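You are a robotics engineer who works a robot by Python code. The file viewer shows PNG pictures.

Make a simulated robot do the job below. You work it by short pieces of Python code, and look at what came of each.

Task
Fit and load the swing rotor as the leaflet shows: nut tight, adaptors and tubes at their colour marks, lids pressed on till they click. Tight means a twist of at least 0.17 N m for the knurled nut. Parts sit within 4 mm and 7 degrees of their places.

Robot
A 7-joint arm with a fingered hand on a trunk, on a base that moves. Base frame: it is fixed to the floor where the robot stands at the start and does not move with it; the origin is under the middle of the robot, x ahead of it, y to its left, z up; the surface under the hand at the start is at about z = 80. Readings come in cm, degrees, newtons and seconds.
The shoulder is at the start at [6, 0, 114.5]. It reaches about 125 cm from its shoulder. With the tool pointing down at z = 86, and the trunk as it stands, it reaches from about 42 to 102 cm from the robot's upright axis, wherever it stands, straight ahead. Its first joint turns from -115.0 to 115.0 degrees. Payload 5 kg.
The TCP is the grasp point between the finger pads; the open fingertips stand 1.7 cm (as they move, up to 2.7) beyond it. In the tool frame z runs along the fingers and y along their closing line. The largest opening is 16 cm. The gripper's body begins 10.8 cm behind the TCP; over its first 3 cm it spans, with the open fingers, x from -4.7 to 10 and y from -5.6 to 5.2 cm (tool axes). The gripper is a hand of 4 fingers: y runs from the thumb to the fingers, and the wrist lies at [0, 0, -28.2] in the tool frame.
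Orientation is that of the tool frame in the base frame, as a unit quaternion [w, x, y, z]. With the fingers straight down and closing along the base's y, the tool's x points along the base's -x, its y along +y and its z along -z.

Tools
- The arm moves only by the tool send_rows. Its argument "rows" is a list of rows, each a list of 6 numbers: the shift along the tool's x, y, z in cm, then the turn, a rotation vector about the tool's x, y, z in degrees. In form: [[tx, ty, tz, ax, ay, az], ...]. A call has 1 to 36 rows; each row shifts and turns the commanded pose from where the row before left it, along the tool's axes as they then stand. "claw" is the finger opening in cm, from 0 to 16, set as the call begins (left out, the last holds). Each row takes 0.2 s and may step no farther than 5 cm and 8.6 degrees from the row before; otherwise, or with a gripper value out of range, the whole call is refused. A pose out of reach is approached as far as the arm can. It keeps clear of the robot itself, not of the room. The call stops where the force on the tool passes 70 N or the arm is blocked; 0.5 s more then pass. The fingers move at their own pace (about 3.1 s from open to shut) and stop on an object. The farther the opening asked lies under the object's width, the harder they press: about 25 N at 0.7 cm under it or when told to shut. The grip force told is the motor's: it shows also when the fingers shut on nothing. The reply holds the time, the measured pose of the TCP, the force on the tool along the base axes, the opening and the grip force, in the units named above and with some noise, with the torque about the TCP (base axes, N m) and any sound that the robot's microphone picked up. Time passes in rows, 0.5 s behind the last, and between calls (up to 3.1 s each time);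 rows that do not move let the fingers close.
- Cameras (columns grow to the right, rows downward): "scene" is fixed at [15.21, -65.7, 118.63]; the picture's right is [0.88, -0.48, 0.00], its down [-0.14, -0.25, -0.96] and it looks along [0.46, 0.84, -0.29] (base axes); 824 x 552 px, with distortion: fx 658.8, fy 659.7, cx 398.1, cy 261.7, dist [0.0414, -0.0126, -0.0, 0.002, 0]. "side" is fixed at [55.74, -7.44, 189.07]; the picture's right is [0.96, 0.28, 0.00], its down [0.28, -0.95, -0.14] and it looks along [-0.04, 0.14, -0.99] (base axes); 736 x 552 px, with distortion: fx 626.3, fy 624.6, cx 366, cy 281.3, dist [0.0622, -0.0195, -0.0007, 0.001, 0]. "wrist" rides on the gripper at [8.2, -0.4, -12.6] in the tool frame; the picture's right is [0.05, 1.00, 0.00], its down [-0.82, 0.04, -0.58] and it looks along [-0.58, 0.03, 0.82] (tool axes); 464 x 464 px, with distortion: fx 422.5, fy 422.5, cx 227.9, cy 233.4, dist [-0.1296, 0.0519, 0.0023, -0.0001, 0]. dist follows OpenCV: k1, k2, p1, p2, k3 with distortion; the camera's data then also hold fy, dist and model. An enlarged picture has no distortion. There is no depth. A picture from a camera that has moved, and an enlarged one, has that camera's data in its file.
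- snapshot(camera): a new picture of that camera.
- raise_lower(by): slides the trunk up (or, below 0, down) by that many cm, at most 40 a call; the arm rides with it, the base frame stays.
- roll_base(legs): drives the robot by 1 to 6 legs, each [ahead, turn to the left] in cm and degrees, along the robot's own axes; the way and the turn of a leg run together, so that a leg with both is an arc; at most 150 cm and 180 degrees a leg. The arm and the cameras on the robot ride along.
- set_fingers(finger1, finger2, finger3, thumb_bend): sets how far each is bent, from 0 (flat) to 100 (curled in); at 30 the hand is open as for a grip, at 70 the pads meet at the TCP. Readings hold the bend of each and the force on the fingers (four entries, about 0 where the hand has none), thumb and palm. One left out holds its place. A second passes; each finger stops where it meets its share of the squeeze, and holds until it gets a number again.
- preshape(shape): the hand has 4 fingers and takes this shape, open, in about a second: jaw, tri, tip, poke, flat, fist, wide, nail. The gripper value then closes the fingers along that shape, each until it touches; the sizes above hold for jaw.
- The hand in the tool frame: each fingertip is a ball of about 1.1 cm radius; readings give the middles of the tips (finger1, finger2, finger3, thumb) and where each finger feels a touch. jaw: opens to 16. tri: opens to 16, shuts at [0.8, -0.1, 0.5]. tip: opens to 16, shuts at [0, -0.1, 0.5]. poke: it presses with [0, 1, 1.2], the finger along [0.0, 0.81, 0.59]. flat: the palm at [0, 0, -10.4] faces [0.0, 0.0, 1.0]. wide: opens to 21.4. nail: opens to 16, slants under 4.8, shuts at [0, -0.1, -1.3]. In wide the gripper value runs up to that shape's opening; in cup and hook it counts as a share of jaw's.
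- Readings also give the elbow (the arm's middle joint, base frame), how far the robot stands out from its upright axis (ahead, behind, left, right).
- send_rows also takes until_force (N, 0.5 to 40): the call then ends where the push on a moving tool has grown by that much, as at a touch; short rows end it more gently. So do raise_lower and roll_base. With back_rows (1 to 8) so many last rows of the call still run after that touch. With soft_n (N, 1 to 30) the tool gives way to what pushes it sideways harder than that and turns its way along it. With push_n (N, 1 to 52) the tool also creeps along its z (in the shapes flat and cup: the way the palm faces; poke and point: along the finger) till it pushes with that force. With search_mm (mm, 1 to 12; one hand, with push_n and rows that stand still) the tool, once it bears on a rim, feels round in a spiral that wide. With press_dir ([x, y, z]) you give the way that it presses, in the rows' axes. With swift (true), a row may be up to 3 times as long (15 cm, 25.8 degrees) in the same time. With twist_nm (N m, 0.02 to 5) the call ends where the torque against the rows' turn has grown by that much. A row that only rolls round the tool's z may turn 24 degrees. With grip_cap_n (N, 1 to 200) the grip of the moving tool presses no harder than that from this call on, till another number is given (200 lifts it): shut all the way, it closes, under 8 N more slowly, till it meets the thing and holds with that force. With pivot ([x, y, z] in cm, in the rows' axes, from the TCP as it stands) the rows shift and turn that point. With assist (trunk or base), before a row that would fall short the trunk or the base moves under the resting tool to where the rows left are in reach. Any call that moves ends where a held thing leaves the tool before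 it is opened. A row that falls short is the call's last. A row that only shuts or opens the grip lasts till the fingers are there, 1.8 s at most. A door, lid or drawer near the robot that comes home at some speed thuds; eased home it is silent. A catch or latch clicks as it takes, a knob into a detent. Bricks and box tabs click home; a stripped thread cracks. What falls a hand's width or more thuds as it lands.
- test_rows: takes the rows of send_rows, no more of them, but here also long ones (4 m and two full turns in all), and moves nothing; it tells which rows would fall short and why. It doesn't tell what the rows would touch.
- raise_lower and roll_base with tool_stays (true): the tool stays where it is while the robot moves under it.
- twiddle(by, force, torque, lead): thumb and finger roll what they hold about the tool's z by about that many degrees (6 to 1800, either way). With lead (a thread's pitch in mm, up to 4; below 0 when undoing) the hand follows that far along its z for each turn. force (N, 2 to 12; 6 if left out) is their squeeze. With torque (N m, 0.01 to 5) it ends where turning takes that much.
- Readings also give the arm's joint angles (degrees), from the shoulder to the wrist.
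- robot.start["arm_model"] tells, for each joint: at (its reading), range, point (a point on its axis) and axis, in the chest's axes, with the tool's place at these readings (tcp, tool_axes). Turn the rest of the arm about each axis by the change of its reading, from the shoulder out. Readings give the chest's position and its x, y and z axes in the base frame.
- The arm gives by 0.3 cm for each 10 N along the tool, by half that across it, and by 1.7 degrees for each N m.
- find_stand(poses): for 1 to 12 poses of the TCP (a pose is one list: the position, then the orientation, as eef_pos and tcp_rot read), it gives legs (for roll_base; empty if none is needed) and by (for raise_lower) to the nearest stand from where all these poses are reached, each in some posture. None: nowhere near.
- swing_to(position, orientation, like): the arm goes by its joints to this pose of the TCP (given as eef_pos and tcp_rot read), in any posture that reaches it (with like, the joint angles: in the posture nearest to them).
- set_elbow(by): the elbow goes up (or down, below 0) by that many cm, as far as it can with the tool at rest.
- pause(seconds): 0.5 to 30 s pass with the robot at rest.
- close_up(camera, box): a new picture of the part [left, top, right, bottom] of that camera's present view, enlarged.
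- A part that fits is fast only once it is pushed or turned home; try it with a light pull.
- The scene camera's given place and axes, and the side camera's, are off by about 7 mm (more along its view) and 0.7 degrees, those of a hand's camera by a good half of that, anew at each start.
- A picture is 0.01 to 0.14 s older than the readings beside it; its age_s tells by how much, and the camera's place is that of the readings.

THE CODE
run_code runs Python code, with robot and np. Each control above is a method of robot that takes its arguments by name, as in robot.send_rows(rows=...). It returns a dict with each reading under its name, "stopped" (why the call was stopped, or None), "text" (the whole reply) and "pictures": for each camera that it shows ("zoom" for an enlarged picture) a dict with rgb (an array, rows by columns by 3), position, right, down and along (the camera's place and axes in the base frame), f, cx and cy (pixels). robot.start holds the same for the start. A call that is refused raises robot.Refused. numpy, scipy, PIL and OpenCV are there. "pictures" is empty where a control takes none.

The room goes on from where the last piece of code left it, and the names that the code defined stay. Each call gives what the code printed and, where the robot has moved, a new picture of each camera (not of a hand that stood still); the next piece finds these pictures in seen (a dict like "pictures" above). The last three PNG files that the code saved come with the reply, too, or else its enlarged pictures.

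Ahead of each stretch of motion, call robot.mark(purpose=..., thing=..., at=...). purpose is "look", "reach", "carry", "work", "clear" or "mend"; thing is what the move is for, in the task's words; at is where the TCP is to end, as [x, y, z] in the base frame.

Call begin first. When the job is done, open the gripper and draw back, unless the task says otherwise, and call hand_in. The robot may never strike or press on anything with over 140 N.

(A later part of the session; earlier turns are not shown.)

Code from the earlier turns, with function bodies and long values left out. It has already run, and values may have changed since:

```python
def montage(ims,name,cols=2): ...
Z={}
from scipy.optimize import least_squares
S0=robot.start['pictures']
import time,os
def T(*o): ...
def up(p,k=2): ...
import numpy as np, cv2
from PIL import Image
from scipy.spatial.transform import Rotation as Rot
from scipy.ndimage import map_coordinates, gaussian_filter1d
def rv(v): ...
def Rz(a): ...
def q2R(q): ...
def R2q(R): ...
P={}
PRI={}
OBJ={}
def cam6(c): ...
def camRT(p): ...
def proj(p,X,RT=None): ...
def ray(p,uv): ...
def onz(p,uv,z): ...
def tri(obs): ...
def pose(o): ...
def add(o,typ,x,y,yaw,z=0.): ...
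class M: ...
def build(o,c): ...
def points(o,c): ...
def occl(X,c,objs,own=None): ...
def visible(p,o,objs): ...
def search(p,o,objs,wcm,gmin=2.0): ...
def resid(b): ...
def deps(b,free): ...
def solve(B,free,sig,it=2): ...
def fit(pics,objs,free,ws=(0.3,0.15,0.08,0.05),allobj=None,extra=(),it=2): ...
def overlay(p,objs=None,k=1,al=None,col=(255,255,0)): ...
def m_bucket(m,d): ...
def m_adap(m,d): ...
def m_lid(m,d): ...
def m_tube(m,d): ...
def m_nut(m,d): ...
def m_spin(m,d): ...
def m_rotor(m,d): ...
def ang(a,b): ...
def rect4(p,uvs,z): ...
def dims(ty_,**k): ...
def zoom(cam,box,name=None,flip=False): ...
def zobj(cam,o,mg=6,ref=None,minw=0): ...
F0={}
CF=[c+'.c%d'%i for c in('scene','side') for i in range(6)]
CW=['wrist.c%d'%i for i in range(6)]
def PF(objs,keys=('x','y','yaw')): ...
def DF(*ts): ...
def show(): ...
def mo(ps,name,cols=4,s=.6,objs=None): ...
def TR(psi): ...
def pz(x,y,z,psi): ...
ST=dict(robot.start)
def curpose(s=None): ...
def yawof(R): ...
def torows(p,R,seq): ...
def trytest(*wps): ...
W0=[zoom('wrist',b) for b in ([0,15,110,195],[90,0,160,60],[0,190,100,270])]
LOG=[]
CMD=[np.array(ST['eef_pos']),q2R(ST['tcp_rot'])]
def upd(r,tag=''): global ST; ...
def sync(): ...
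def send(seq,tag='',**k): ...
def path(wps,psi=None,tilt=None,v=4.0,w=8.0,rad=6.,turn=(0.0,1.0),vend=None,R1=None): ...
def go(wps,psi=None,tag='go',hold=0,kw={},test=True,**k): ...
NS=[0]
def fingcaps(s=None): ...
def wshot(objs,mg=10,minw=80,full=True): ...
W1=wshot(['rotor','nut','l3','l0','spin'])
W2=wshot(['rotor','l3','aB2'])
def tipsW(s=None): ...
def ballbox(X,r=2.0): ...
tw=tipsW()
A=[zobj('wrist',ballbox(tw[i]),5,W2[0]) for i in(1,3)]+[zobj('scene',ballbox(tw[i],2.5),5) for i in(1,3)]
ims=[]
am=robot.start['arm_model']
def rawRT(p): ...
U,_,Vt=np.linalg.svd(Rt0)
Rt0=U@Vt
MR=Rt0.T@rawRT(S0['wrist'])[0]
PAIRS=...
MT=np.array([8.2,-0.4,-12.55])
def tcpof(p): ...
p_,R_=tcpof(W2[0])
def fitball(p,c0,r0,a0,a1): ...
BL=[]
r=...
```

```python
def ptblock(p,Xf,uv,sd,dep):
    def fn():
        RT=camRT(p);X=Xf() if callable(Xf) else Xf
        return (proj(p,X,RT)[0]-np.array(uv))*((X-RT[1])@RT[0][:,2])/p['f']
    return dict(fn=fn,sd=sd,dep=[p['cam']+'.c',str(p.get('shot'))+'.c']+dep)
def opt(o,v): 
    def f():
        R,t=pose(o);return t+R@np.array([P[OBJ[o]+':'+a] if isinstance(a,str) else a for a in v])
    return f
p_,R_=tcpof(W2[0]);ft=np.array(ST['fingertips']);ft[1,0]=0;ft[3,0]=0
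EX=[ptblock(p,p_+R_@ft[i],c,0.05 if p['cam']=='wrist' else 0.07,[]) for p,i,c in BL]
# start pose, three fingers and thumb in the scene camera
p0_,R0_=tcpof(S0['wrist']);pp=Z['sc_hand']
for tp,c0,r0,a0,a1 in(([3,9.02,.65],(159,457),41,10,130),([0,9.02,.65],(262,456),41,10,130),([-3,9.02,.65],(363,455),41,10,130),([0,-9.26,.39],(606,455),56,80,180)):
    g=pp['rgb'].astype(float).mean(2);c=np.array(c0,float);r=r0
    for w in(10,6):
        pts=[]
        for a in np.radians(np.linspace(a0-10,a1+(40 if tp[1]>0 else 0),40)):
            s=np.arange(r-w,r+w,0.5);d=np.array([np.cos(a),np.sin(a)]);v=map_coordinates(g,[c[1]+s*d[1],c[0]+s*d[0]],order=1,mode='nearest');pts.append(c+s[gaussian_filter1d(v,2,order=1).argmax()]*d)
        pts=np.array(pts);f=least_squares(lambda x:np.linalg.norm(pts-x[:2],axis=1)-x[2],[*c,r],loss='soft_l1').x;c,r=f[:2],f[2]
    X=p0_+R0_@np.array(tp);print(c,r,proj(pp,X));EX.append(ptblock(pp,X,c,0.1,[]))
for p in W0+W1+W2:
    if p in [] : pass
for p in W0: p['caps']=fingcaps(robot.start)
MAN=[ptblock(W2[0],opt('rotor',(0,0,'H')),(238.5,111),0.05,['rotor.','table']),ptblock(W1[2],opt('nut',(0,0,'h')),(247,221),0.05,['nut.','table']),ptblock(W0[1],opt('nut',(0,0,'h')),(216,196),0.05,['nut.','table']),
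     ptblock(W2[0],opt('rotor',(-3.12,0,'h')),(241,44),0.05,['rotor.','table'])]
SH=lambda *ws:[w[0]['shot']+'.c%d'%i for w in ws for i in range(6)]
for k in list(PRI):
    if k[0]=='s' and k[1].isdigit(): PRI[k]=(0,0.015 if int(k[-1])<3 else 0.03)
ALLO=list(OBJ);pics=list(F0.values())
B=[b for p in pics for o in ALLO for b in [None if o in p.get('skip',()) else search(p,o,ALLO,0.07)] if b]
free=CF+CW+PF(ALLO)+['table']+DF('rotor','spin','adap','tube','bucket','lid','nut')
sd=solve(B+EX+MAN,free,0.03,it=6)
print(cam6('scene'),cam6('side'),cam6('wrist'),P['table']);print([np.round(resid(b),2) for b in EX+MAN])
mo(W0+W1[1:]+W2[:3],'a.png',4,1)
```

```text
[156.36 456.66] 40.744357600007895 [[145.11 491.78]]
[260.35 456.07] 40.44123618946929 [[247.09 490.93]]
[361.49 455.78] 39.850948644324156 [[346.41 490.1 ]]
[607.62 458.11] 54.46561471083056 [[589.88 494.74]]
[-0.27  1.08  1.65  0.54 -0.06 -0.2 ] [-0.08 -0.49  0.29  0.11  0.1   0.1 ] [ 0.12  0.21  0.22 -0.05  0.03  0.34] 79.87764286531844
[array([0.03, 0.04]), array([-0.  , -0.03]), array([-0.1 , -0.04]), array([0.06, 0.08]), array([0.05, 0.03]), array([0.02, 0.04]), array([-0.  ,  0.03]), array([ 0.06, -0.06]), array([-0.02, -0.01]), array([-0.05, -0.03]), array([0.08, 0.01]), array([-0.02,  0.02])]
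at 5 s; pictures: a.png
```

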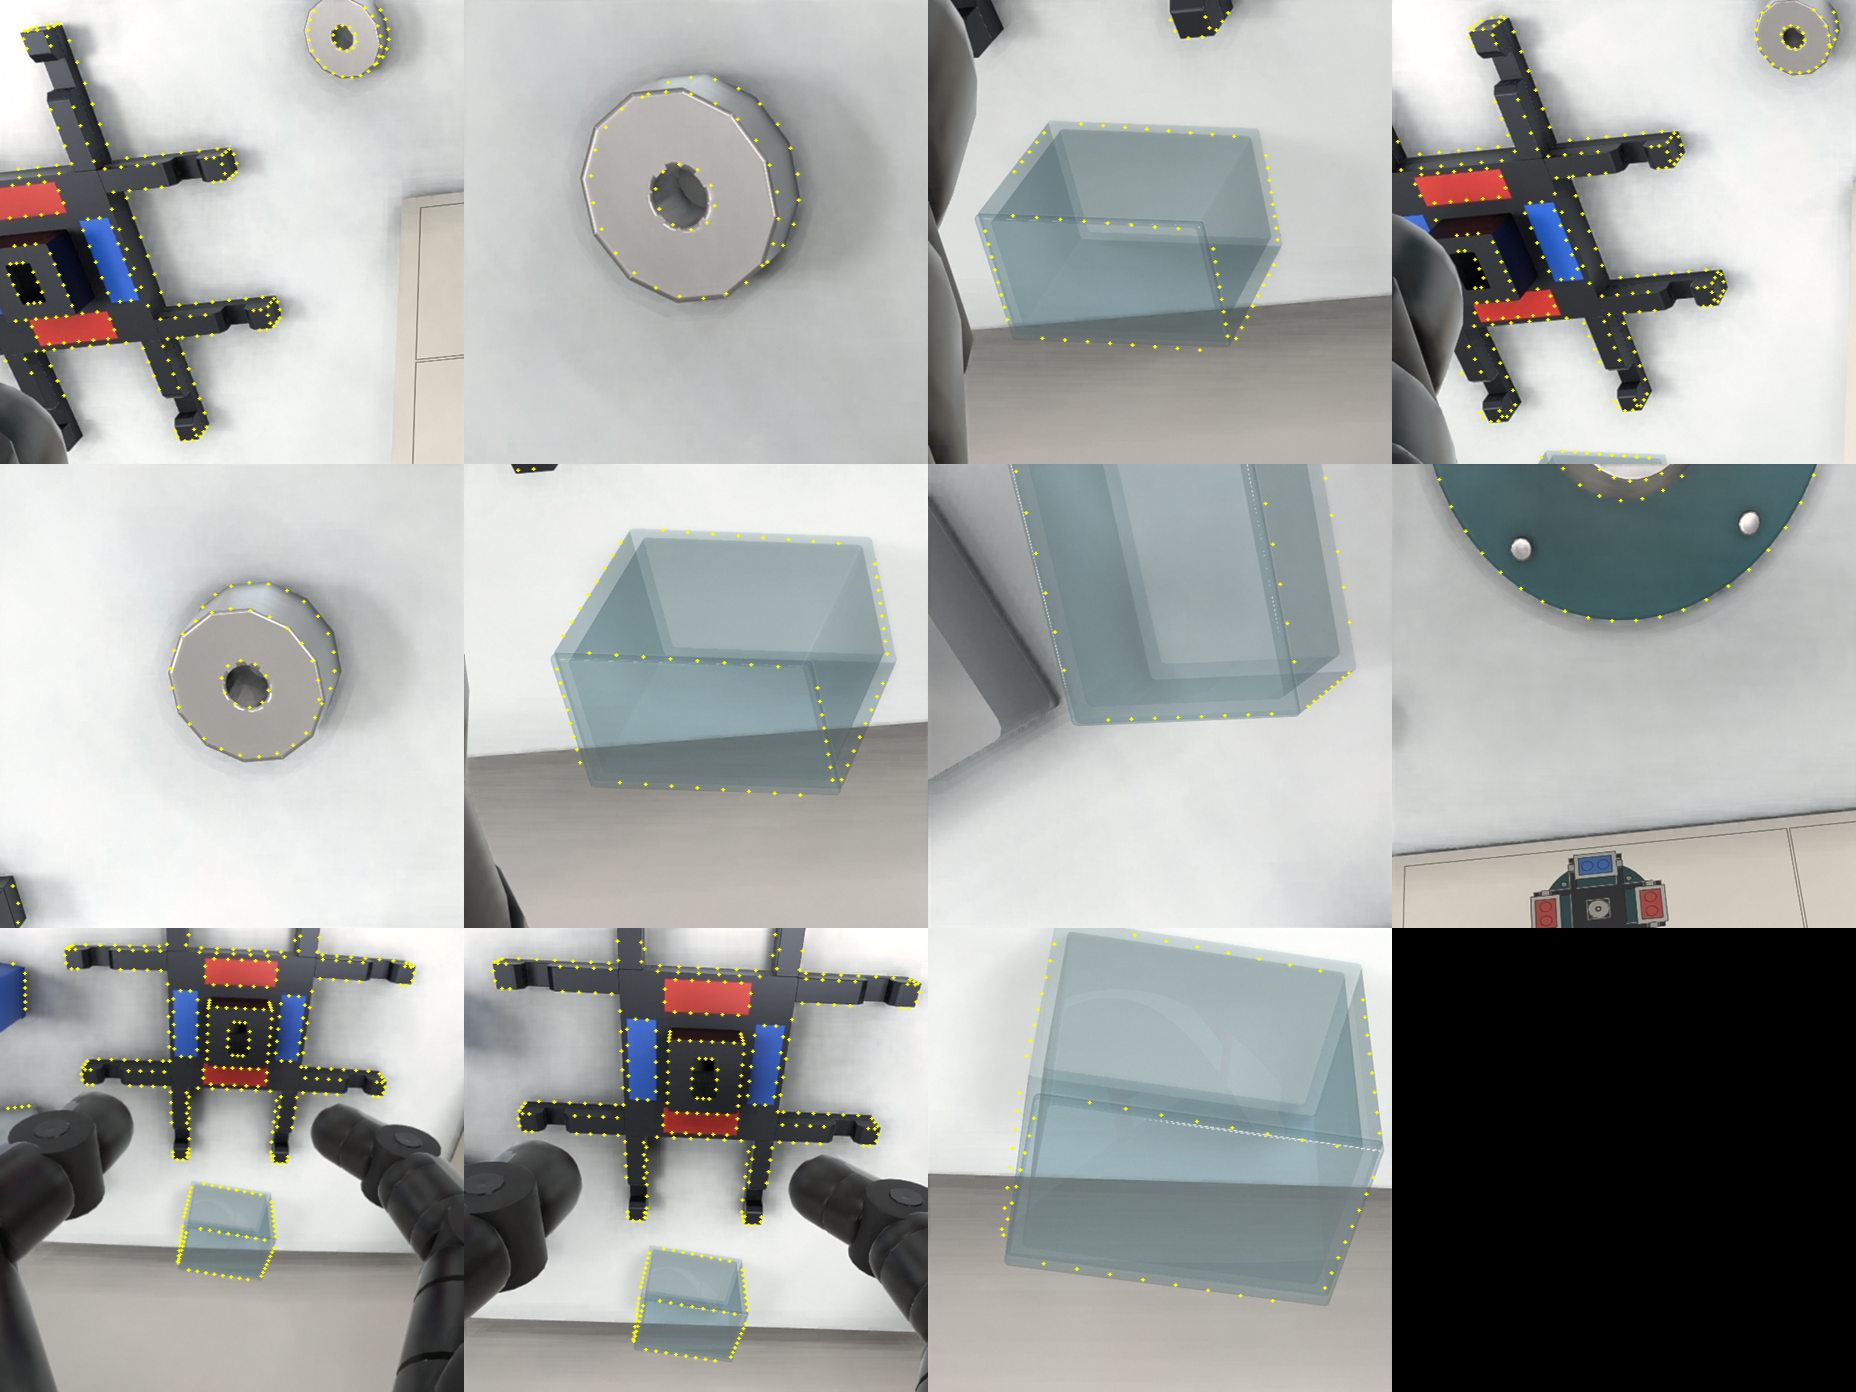

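```python
for o in('b0','l1','l0'): F0[o,'side']=zobj('side',o,minw=70);F0[o,'side']['objs']=list(OBJ)
def like(p,q):
    for k in('shot','objs','caps','tcp'): p[k]=q[k]
    return p
W2+=[like(zoom('wrist',b),W2[0]) for b in([195,60,285,150],[60,0,190,75],[300,10,425,90],[290,120,395,185],[75,115,180,175],[160,150,300,240])]
P['lid:h']=5.3;P['l3.x']-=0.0
pics=list(F0.values())+W0+W1[1:]+W2[1:]
free=CF+CW+PF(ALLO)+['table']+DF('rotor','spin','adap','tube','bucket','lid','nut')+SH(W0,W1,W2)
t0=time.time()
B,sd=fit(pics,ALLO,free,ws=(0.25,0.15,0.08),extra=EX)
print(time.time()-t0,cam6('scene'),cam6('side'),cam6('wrist'),P['table']);print([np.round(resid(b),2) for b in EX+MAN]);show()
print({k:round(float(sd[k]),3) for k in CW+['table','spin.x','spin.y','spin.yaw','rotor.x','rotor.y']})
mo(W2[-6:],'a.png',3,1.2)
mo([F0[k] for k in [('b0','side'),('b1','side'),('b2','side'),('b3','side'),('l0','side'),('l1','side'),('l2','side'),('l3','side'),('b1','scene'),('b2','scene'),('b3','scene'),('b0','scene')]],'b.png',3,.8)
```

```text
48.71445846557617 [-0.11  1.08  1.75  0.54 -0.16 -0.23] [-0.08 -0.41  0.4   0.13  0.09  0.  ] [ 0.16  0.21  0.22 -0.09 -0.13  0.48] 79.91645321086224
[array([0.04, 0.02]), array([ 0.01, -0.03]), array([-0.09, -0.03]), array([0.07, 0.09]), array([0.07, 0.01]), array([0.04, 0.02]), array([0.02, 0.02]), array([ 0.06, -0.08]), array([ 0.01, -0.02]), array([-0.02,  0.04]), array([-0.01,  0.01]), array([-0.01,  0.  ])]
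bucket {'l': 5.8, 'w': 3.82, 'rl': 5.8, 'rw': 3.81, 'il': 5.19, 'iw': 3.19, 'fl': 6.51, 'fw': 4.49, 'h': 7.19, 'f1': 6.49, 'f0': 6.09, 't0': 4.65, 't1': 5.58, 'tl': 8.39, 'tw': 1.0, 'b': 0.17}
adap {'l': 5.07, 'w': 3.07, 'h': 8.39, 'b': 0.17, 'r': 0.83, 's': 1.25}
lid {'l': 6.54, 'w': 4.53, 'h': 5.35}
tube {'r': 0.9, 'h': 10.56, 'c0': 9.2, 'rb': 0.77}
nut {'r': 1.52, 'ri': 0.44, 'h': 2.07}
spin {'R': 8.44, 'H': 0.75, 'rc': 3.58, 'r': 2.32, 'h': 6.78, 'l': 1.79, 'w': 1.12, 's': 10.2, 't': 12.18, 'rt': 0.3, 'rth': 0.38}
rotor {'a': 8.19, 'h': 1.79, 'yo': 4.09, 'yi': 3.07, 'L': 9.78, 'n0': 7.4, 'n1': 8.6, 'nz': 1.0, 'hb': 3.4, 'H': 3.98, 'hl': 1.89, 'hw': 1.17, 'c0': 2.4, 'c1': 3.81, 'cw': 4.01}
spin [47.16 25.08  0.   98.93  0.    0.  ]
rotor [71.54 -3.05  0.    8.31  0.    0.  ]
nut [60.98 12.15  0.    0.    0.    0.  ]
b1 [ 39.32 -19.44   0.   -24.13   0.     0.  ]
b2 [ 59.29 -20.41   0.     1.54   0.     0.  ]
b3 [ 83.43 -17.04   0.    16.84   0.     0.  ]
b0 [41.55 42.49  0.   39.41  0.    0.  ]
aR1 [ 34.7    5.46   0.   -73.09   0.     0.  ]
aR2 [37.28 -9.58  0.   74.01  0.    0.  ]
aB1 [32.73 17.12  0.   24.09  0.    0.  ]
aB2 [ 71.98 -18.86   0.    87.82   0.     0.  ]
l0 [50.9   9.26  0.    4.81  0.    0.  ]
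l1 [ 28.96  41.49   0.   -67.69   0.     0.  ]
l2 [ 29.46  27.26   0.   -81.88   0.     0.  ]
l3 [87.19 -0.87  0.   89.8   0.    0.  ]
tb1 [44.01 -2.88  0.    0.    0.    0.  ]
tr1 [47.21 -1.22  0.    0.    0.    0.  ]
tb2 [50.41  0.45  0.    0.    0.    0.  ]
tr2 [53.61  2.12  0.    0.    0.    0.  ]
tr3 [45.87 -6.43  0.    0.    0.    0.  ]
tb3 [49.07 -4.76  0.    0.    0.    0.  ]
tr4 [52.26 -3.1   0.    0.    0.    0.  ]
tb4 [55.45 -1.43  0.    0.    0.    0.  ]
{'wrist.c0': 0.035, 'wrist.c1': 0.034, 'wrist.c2': 0.045, 'wrist.c3': 0.047, 'wrist.c4': 0.042, 'wrist.c5': 0.064, 'table': 0.04, 'spin.x': 0.042, 'spin.y': 0.054, 'spin.yaw': 0.69, 'rotor.x': 0.038, 'rotor.y': 0.038}
at 5 s; pictures: a.png, b.png
```

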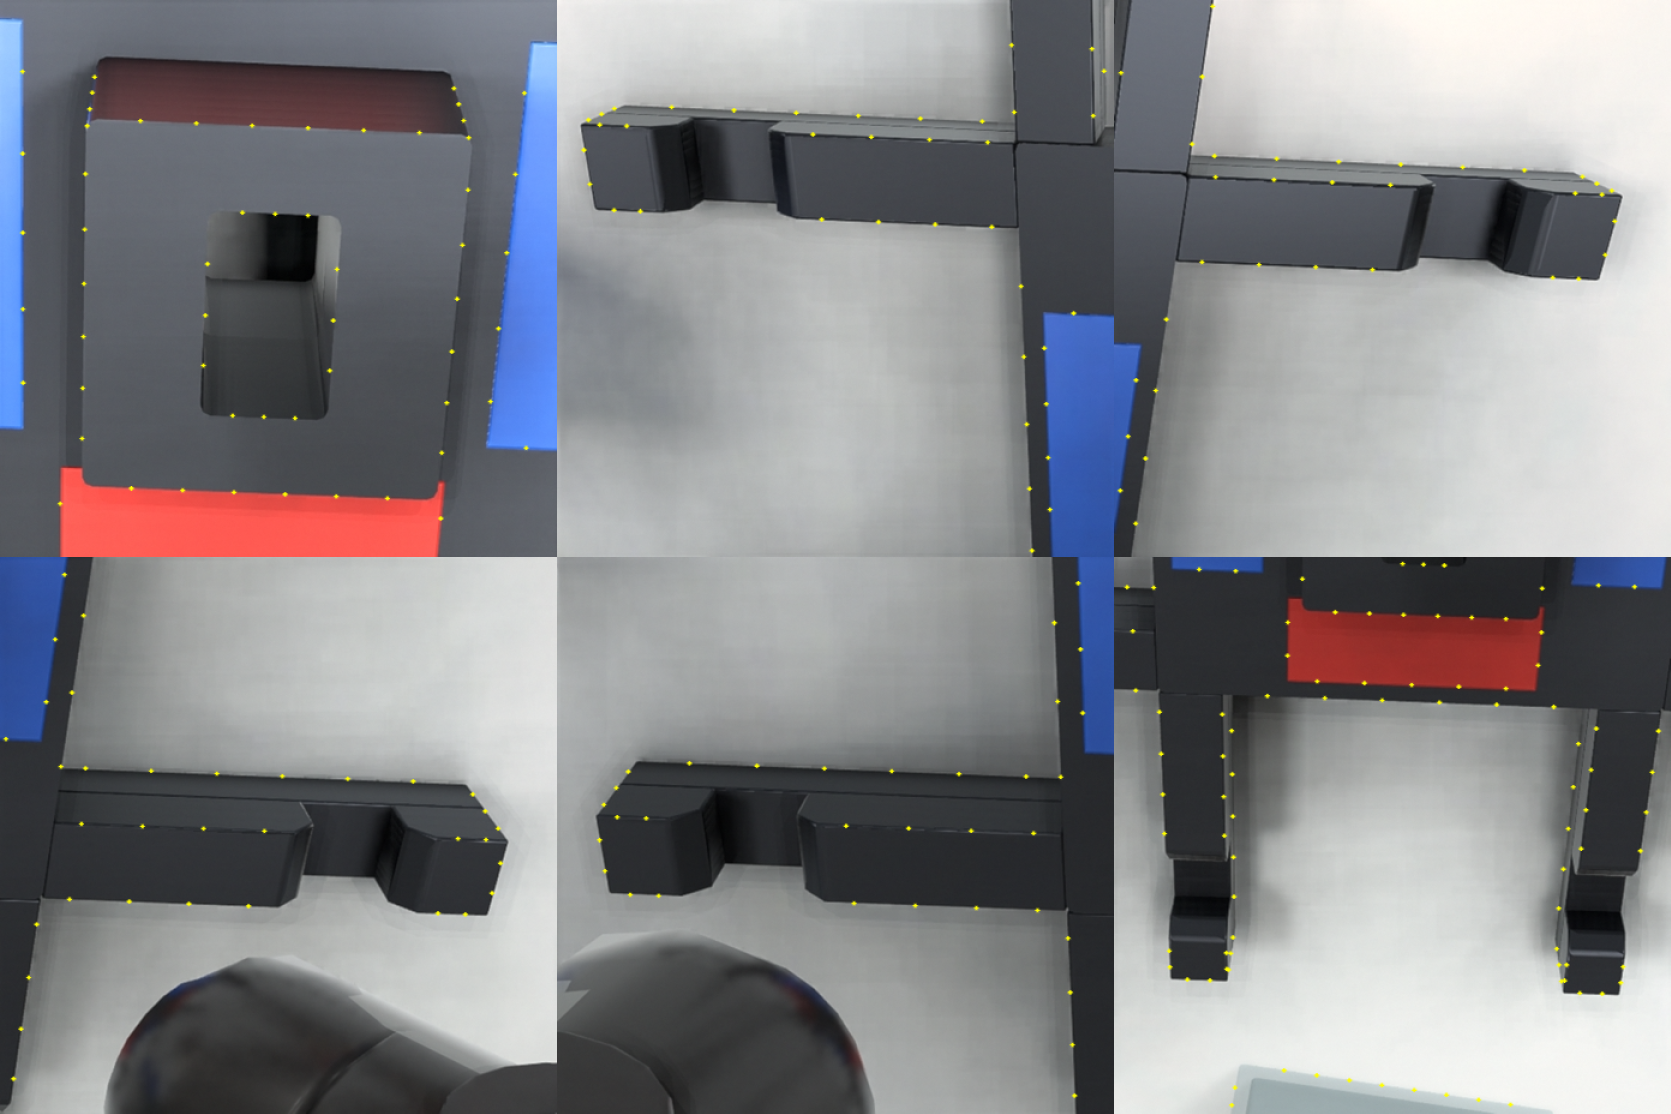

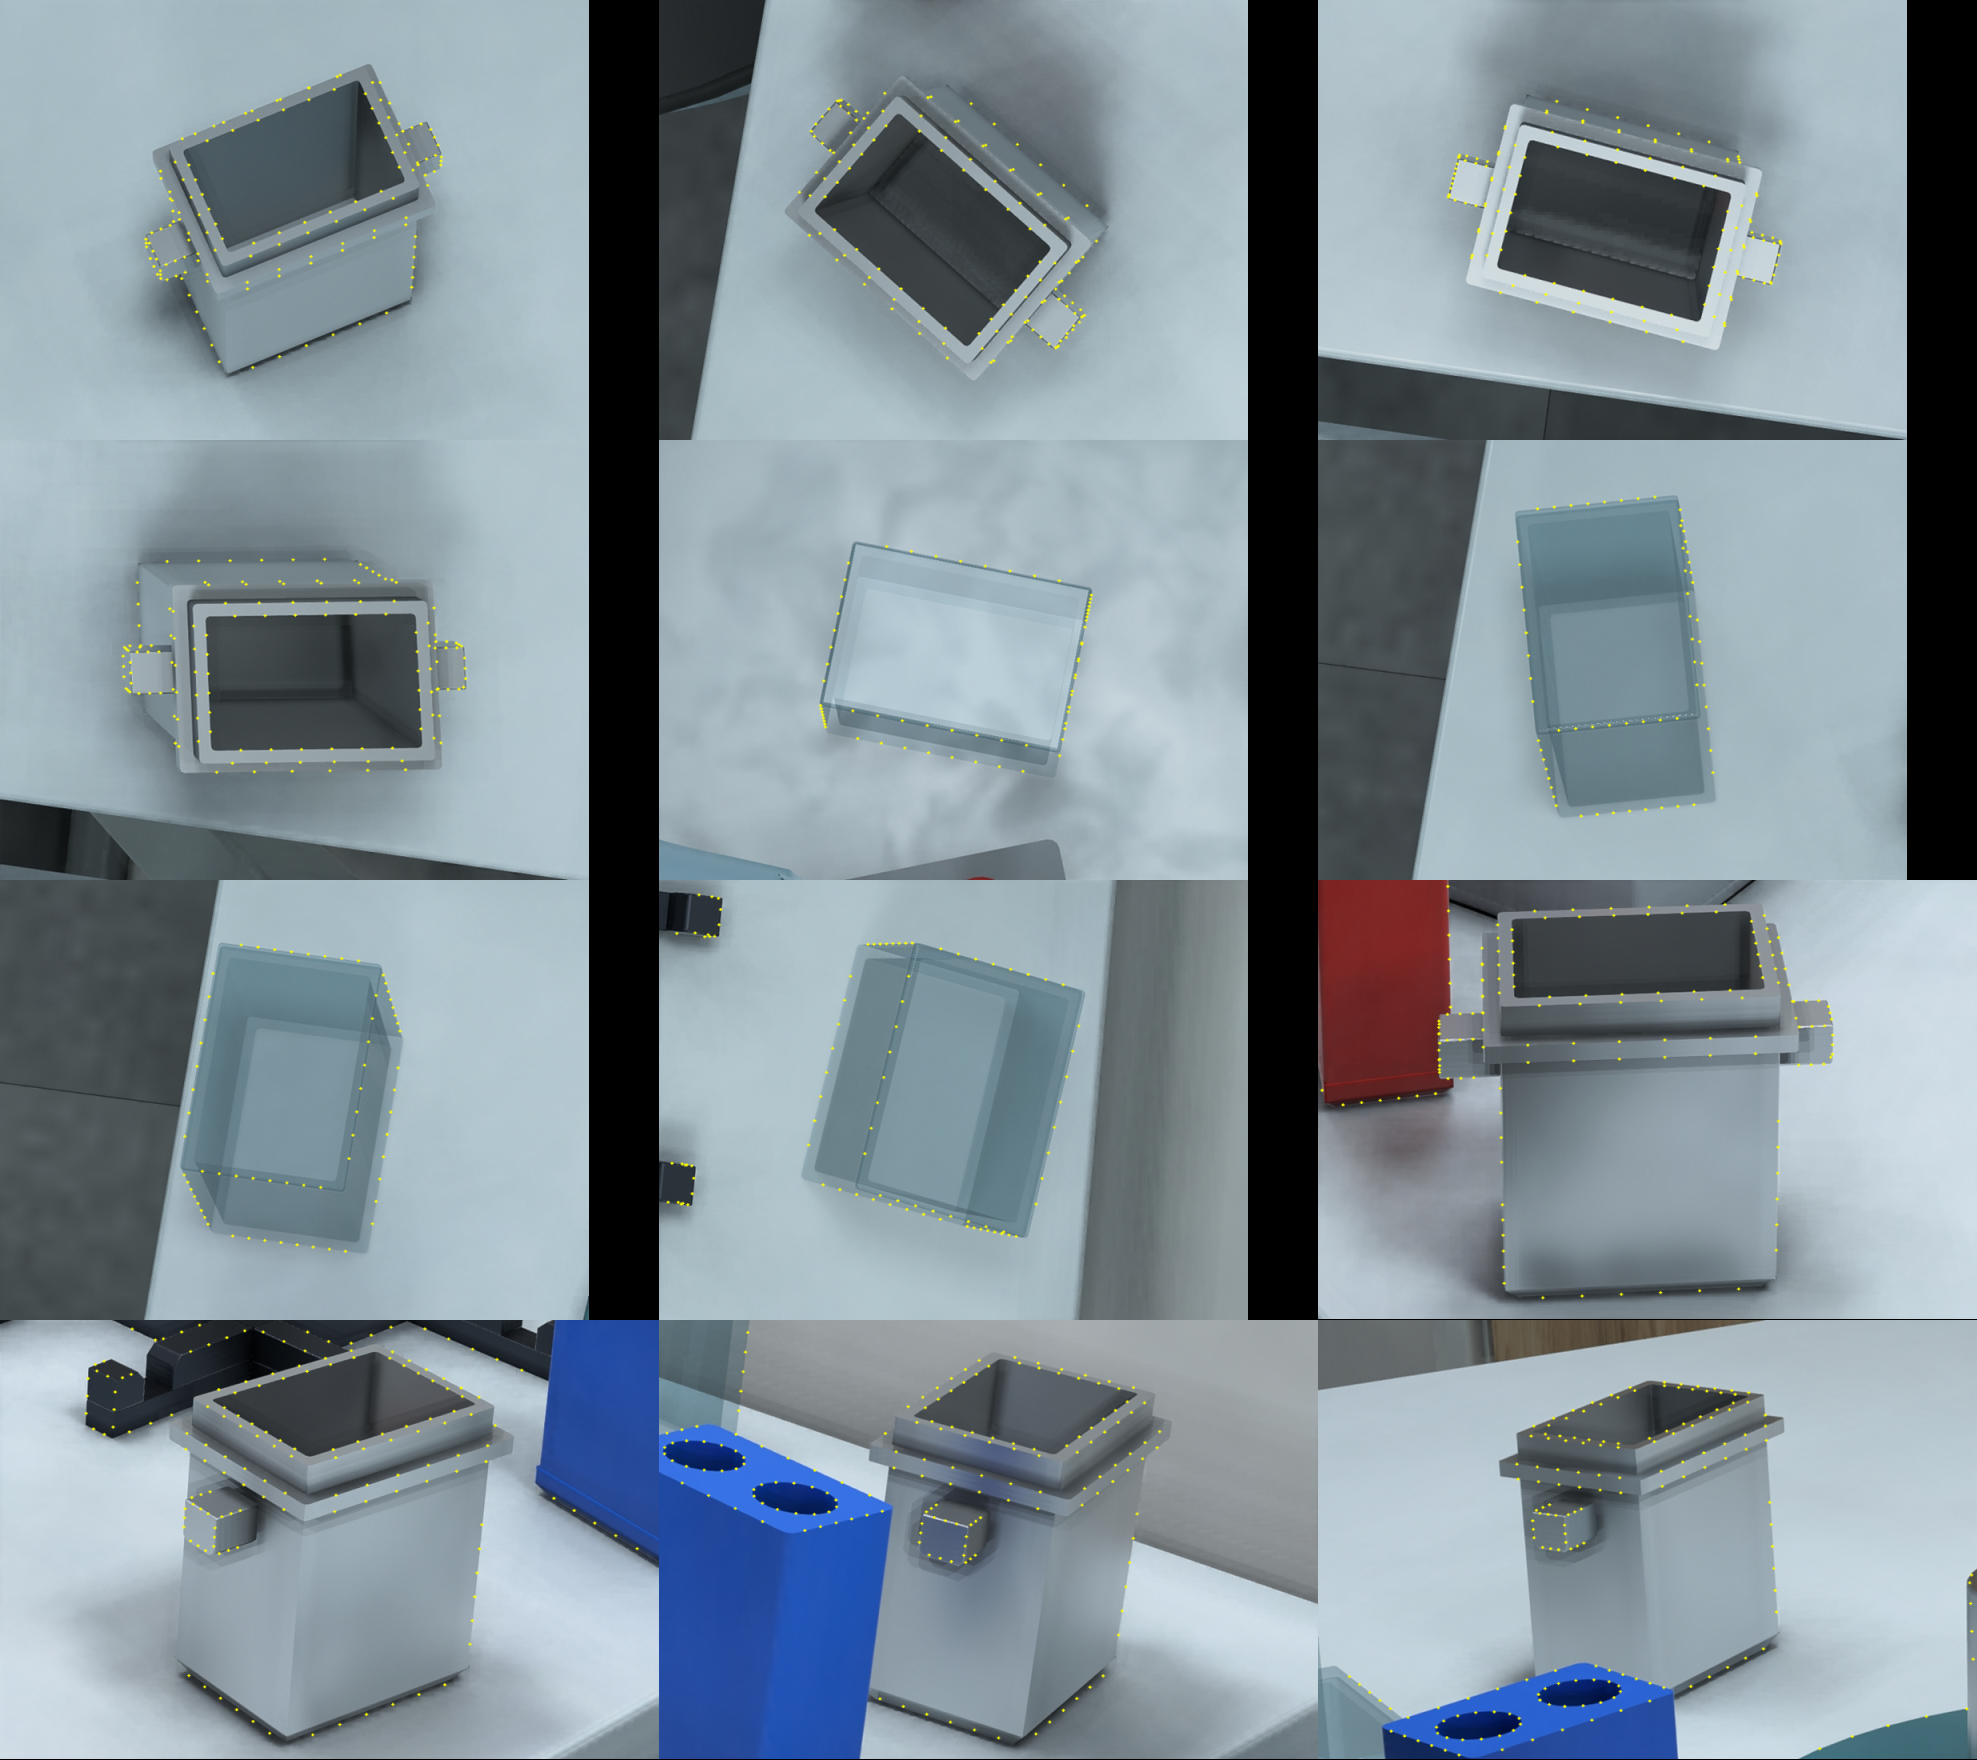

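```python
def onplane(p,uv,o,ax,val):
    R,t=pose(o);c,d=ray(p,uv);c=R.T@(c-t);d=R.T@d;return c+d*(val-c[ax])/d[ax]
for uv in[(300,801),(393,807),(312,825),(293,833),(401,822),(421,838)]: print(onplane(W2[-3],(uv[0]/1.2,(uv[1]-557)/1.2),'rotor',0,3.09))
for uv in[(717,790),(808,794),(800,814),(708,808)]: print(onplane(W2[-2],((uv[0]-557)/1.2,(uv[1]-557)/1.2),'rotor',0,3.09))
bs=[onz(Z['side_spin'],u,80.9) for u in[(200.5,255.5),(382,279.5),(405,105),(226,81.5)]];print(ang(bs[0],bs[1]),ang(bs[3],bs[2]),ang(bs[0],bs[3]),ang(bs[1],bs[2]),np.mean(bs,0))
def truepose():
    f=robot.snapshot(camera='wrist')['pictures']['wrist'];return tcpof(f)
def upd(r,tag=''):
    global ST
    ST=r;p,R=truepose();r['tp']=p;r['tR']=R;LOG.append((tag,{k:v for k,v in r.items() if k!='pictures'}))
    e=np.degrees(Rot.from_matrix(R@TR(yawof(R)).T).as_rotvec())
    print(tag,'t',r['time_s'],'pos',p,'psi %.1f'%yawof(R),'tilt',e[:2],'F',r['ft_force'],'M',r['ft_torque'],'gap',r['finger_gap'],'grip',r['grip_force'],'ff',r['finger forces'],'STOP:' if r['stopped'] else '',r['stopped'] or '')
    for l in r['text'].split('\n'):
        if not any(l.startswith(k) for k in ('time_s','eef_pos','tcp_rot','ft_','finger','grip_force','shape','bend','joint angles','elbow','trunk','robot x','stands out','chest','joints allow')): print('   >',l)
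    return r
def curpose(s=None):
    s=s or ST
    if 'tp' in s: return s['tp'].copy(),s['tR']
    return np.array(s['eef_pos'],float),q2R(s['tcp_rot'])
def still(n,tag='still',**k): return send([(CMD[0],CMD[1])]*n,tag,**k)
g=np.array([P['rotor.x'],P['rotor.y'],83.85])
robot.mark(purpose='reach',thing='rotor',at=list(map(float,g)))
go([g+[0,0,4],g],8.3,v=3,kw=dict(claw=5.0))
print(ST['fingertips'])
W3=wshot(['rotor']);mo(W3,'a.png',2,1.5)
zoom('scene',[480,290,620,385],'b.png')
```

```text
[3.09 7.44 0.76]
[3.09 8.62 0.83]
[3.09 7.41 1.5 ]
[3.09 7.11 1.77]
[3.09 8.59 1.3 ]
[3.09 8.72 1.77]
[ 3.09 -8.55  0.79]
[ 3.09 -7.4   0.8 ]
[ 3.09 -7.37  1.44]
[ 3.09 -8.52  1.36]
8.407302541006855 8.369286996360348 98.3760468879534 98.43349482079323 [47.18 25.06 80.9 ]
go[6] t 6.7 pos [71.62 -3.23 85.27] psi 7.9 tilt [-1.89 -0.58] F [-4.6, -1.9, 29.7] M [-1.06, -0.1, -0.14] gap 5.08 grip 0.2 ff [0.0, 0.0, 0.0, 0.1, 30.2, 0.1]  
   > touch: [-, -, -, [0.06, -3.53, 1.24]]
    err [ 0.08 -0.18  1.42] [-1.89 -0.59 -0.37]
[[2.99, 12.52, -1.55], [-0.06, 3.5, 0.58], [-3.02, 12.55, -1.45], [-0.03, -3.6, 0.19]]
at 7 s; pictures: scene, wrist, side, a.png, b.png
```

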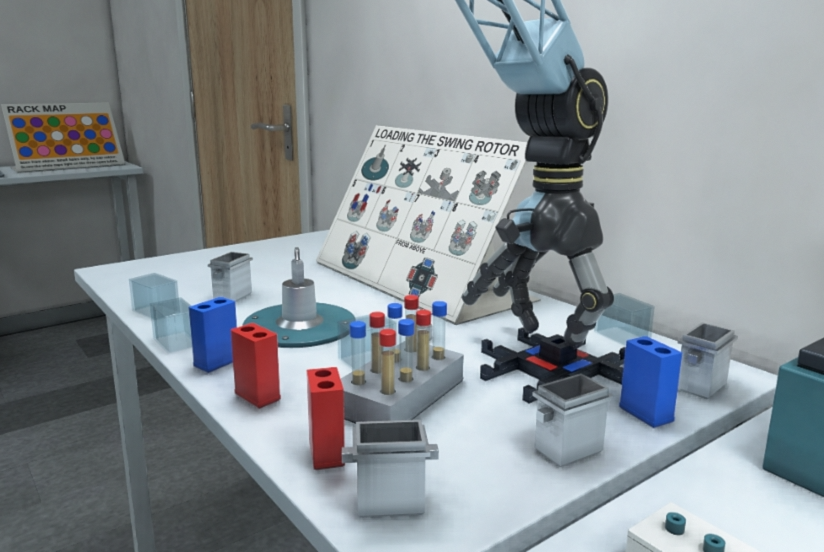

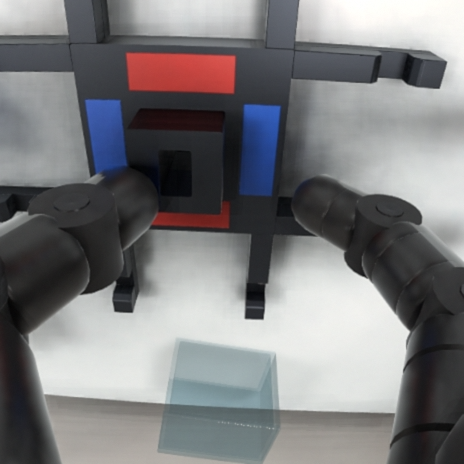

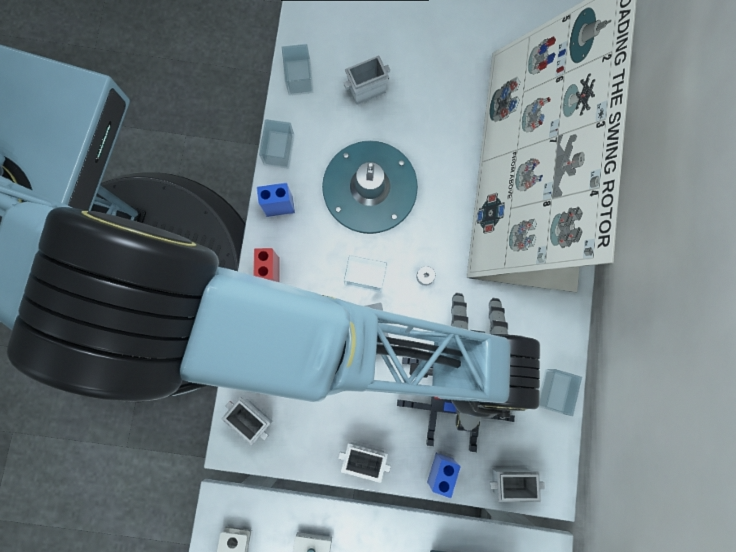

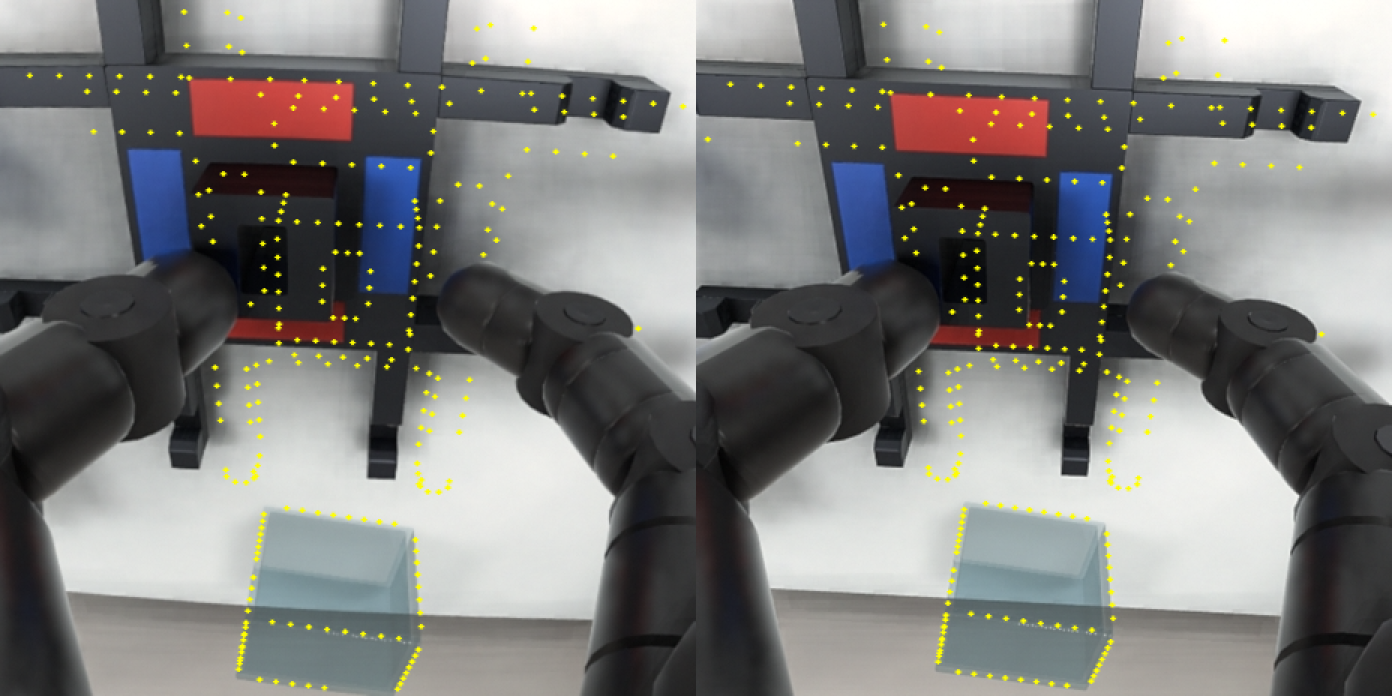

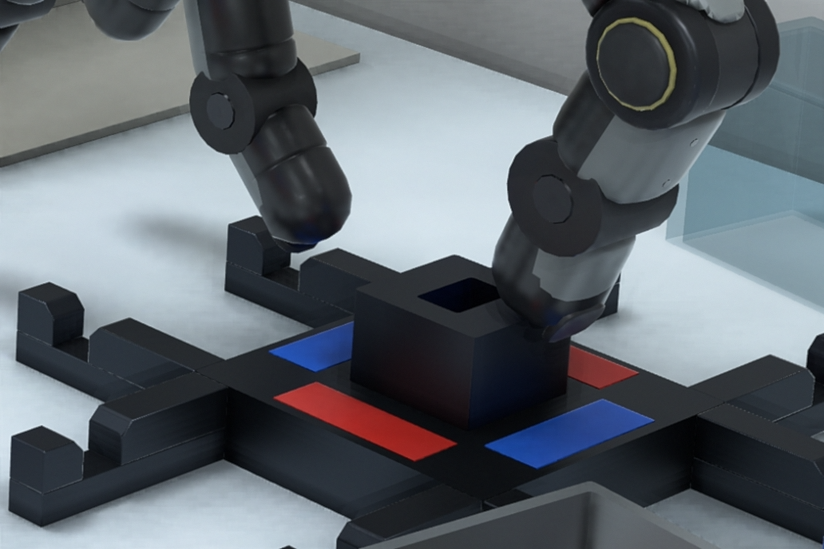

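```python
P['rotor:n0']=7.41;P['rotor:n1']=8.59;P['rotor:nz']=0.8
P['spin.yaw']=98.4;PRI['spin.yaw']=(98.4,0.1)
# keep the old rotor place for the old pictures
def freeze(o,new):
    OBJ[new]=OBJ[o]
    for k in('x','y','z','yaw','rx','ry'): P[new+'.'+k]=P[o+'.'+k]
    for p in CALP:
        p['objs']=[new if a==o else a for a in p['objs']]
CALP=list(F0.values())+W0+W1[1:]+W2[1:]
LIVE=list(OBJ)
for o in LIVE: freeze(o,o+'_0')
X=onz(W3[0],(175,173),P['table']+3.98);print(X)
P['rotor.x'],P['rotor.y']=X[:2]
def fshot(cam,objs,minw=70,mg=8):
    out=[zobj(cam,o,mg,minw=minw) for o in objs];out=[p for p in out if p is not None]
    for p in out: p['objs']=list(LIVE);p['caps']=fingcaps()
    return out
for p in W3: p['objs']=list(LIVE)
sc=fshot('scene',['rotor'])
B,sd=fit(W3+sc,['rotor'],PF(['rotor']),ws=(0.4,0.2,0.1,0.05))
def pp(*os_):
    for o in os_: print(o,np.array([P[o+'.'+k] for k in('x','y','z','yaw','rx','ry')]))
pp('rotor','rotor_0');mo(W3[:1]+sc,'a.png',2,1.2)
f=robot.snapshot(camera='scene')['pictures']['scene']['rgb'].astype(int);d=np.abs(f-S0['scene']['rgb'].astype(int)).max(2)
Image.fromarray(np.clip(d*3,0,255).astype(np.uint8)).save('b.png')
```

```text
[71.21 -5.18 83.9 ]
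rotor [71.22 -5.15  0.    8.66  0.    0.  ]
rotor_0 [71.54 -3.05  0.    8.31  0.    0.  ]
at 7 s; pictures: a.png, b.png
```

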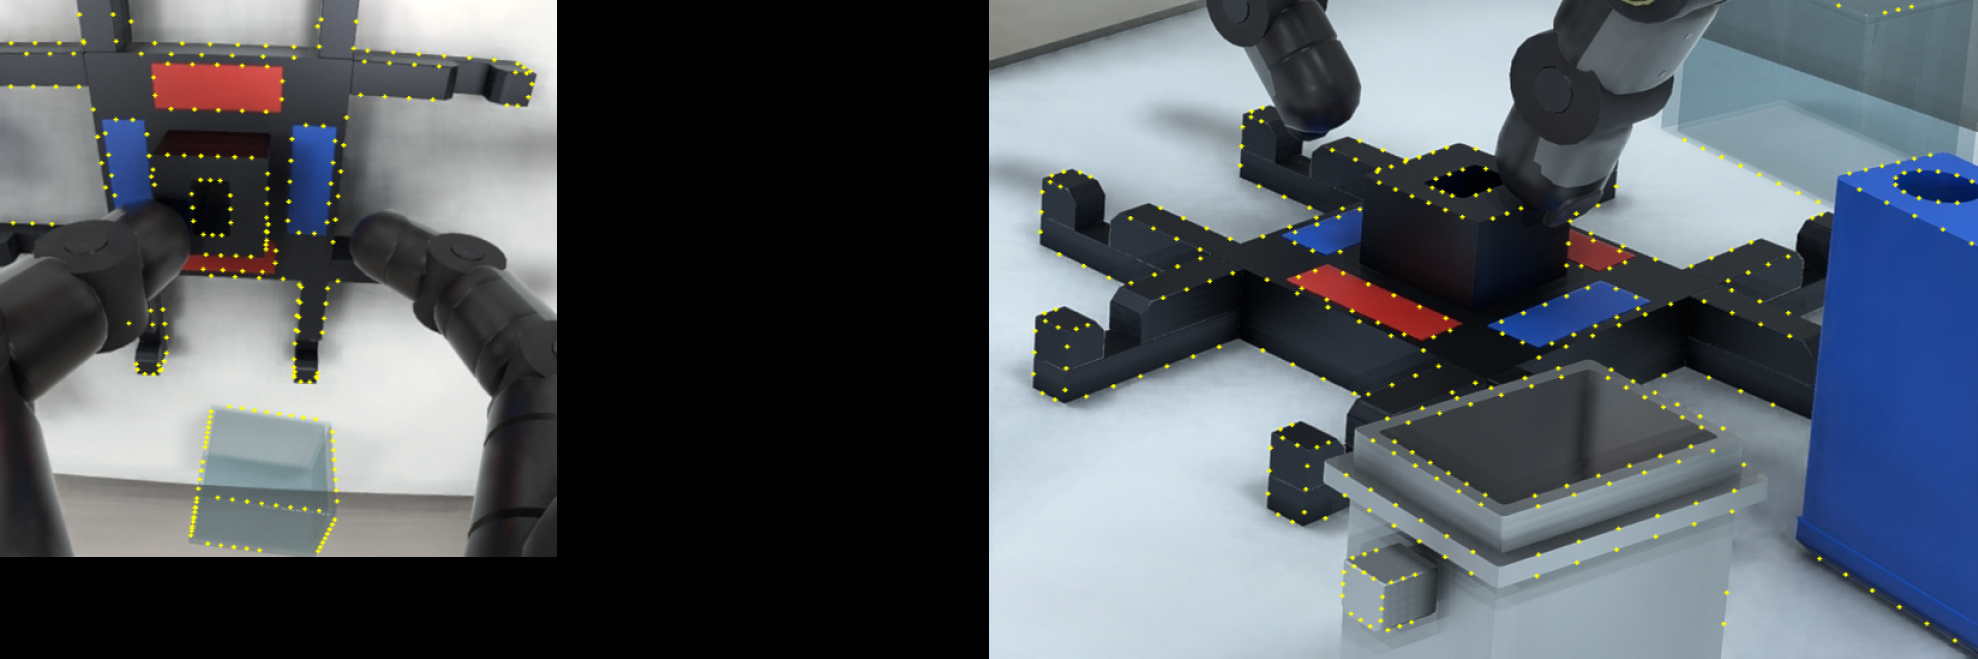

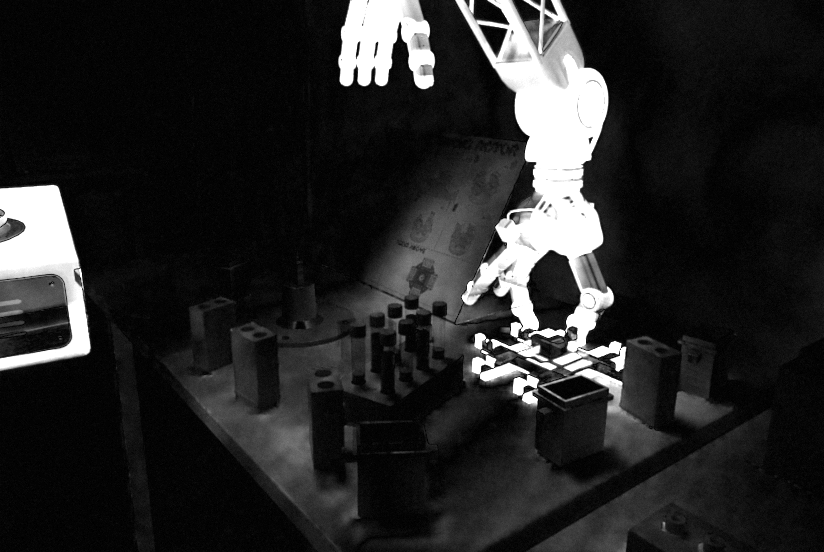

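```python
g=np.array([P['rotor.x'],P['rotor.y'],83.85])
robot.mark(purpose='mend',thing='rotor',at=list(map(float,g)))
c=CMD[0].copy()
send([(np.array([c[0],c[1],85.4]),TR(8.3)),(np.array([c[0],c[1],86.3]),TR(8.4)),(np.array([c[0]*.6+g[0]*.4,c[1]*.6+g[1]*.4,86.5]),TR(8.5)),(np.array([g[0],g[1],86.3]),TR(8.65))],'lift')
go([g],8.65,v=0.6,kw=dict(until_force=6))
print(ST['fingertips'])
W3=wshot([]);W3[0]['objs']=list(LIVE);sc=fshot('scene',['rotor'])
B,sd=fit(W3+sc,['rotor'],PF(['rotor']),ws=(0.3,0.1,0.05));pp('rotor')
mo(W3[:1]+sc,'a.png',2,1.2)
```

```text
lift t 8.1 pos [71.32 -5.11 86.27] psi 8.8 tilt [-0.12 -0.16] F [0.1, -0.6, -0.3] M [0.0, 0.01, 0.04] gap 4.95 grip 0.0 ff [0.0, 0.0, 0.0, 0.0, 0.0, 0.0]  
    err [ 0.1   0.04 -0.03] [-0.12 -0.15  0.18]
go[7] t 9.9 pos [71.3  -5.28 83.87] psi 8.9 tilt [-0.18 -0.12] F [0.8, 0.5, -0.4] M [-0.01, -0.02, -0.02] gap 4.95 grip 0.0 ff [0.0, 0.0, 0.1, 0.0, 0.1, 0.0]  
    err [ 0.08 -0.13  0.02] [-0.18 -0.12  0.22]
[[2.99, 12.52, -1.55], [-0.06, 3.5, 0.58], [-3.02, 12.55, -1.45], [0.03, -3.81, 0.39]]
rotor [71.2  -5.28  0.    8.87  0.    0.  ]
at 10 s; pictures: scene, wrist, side, a.png
```

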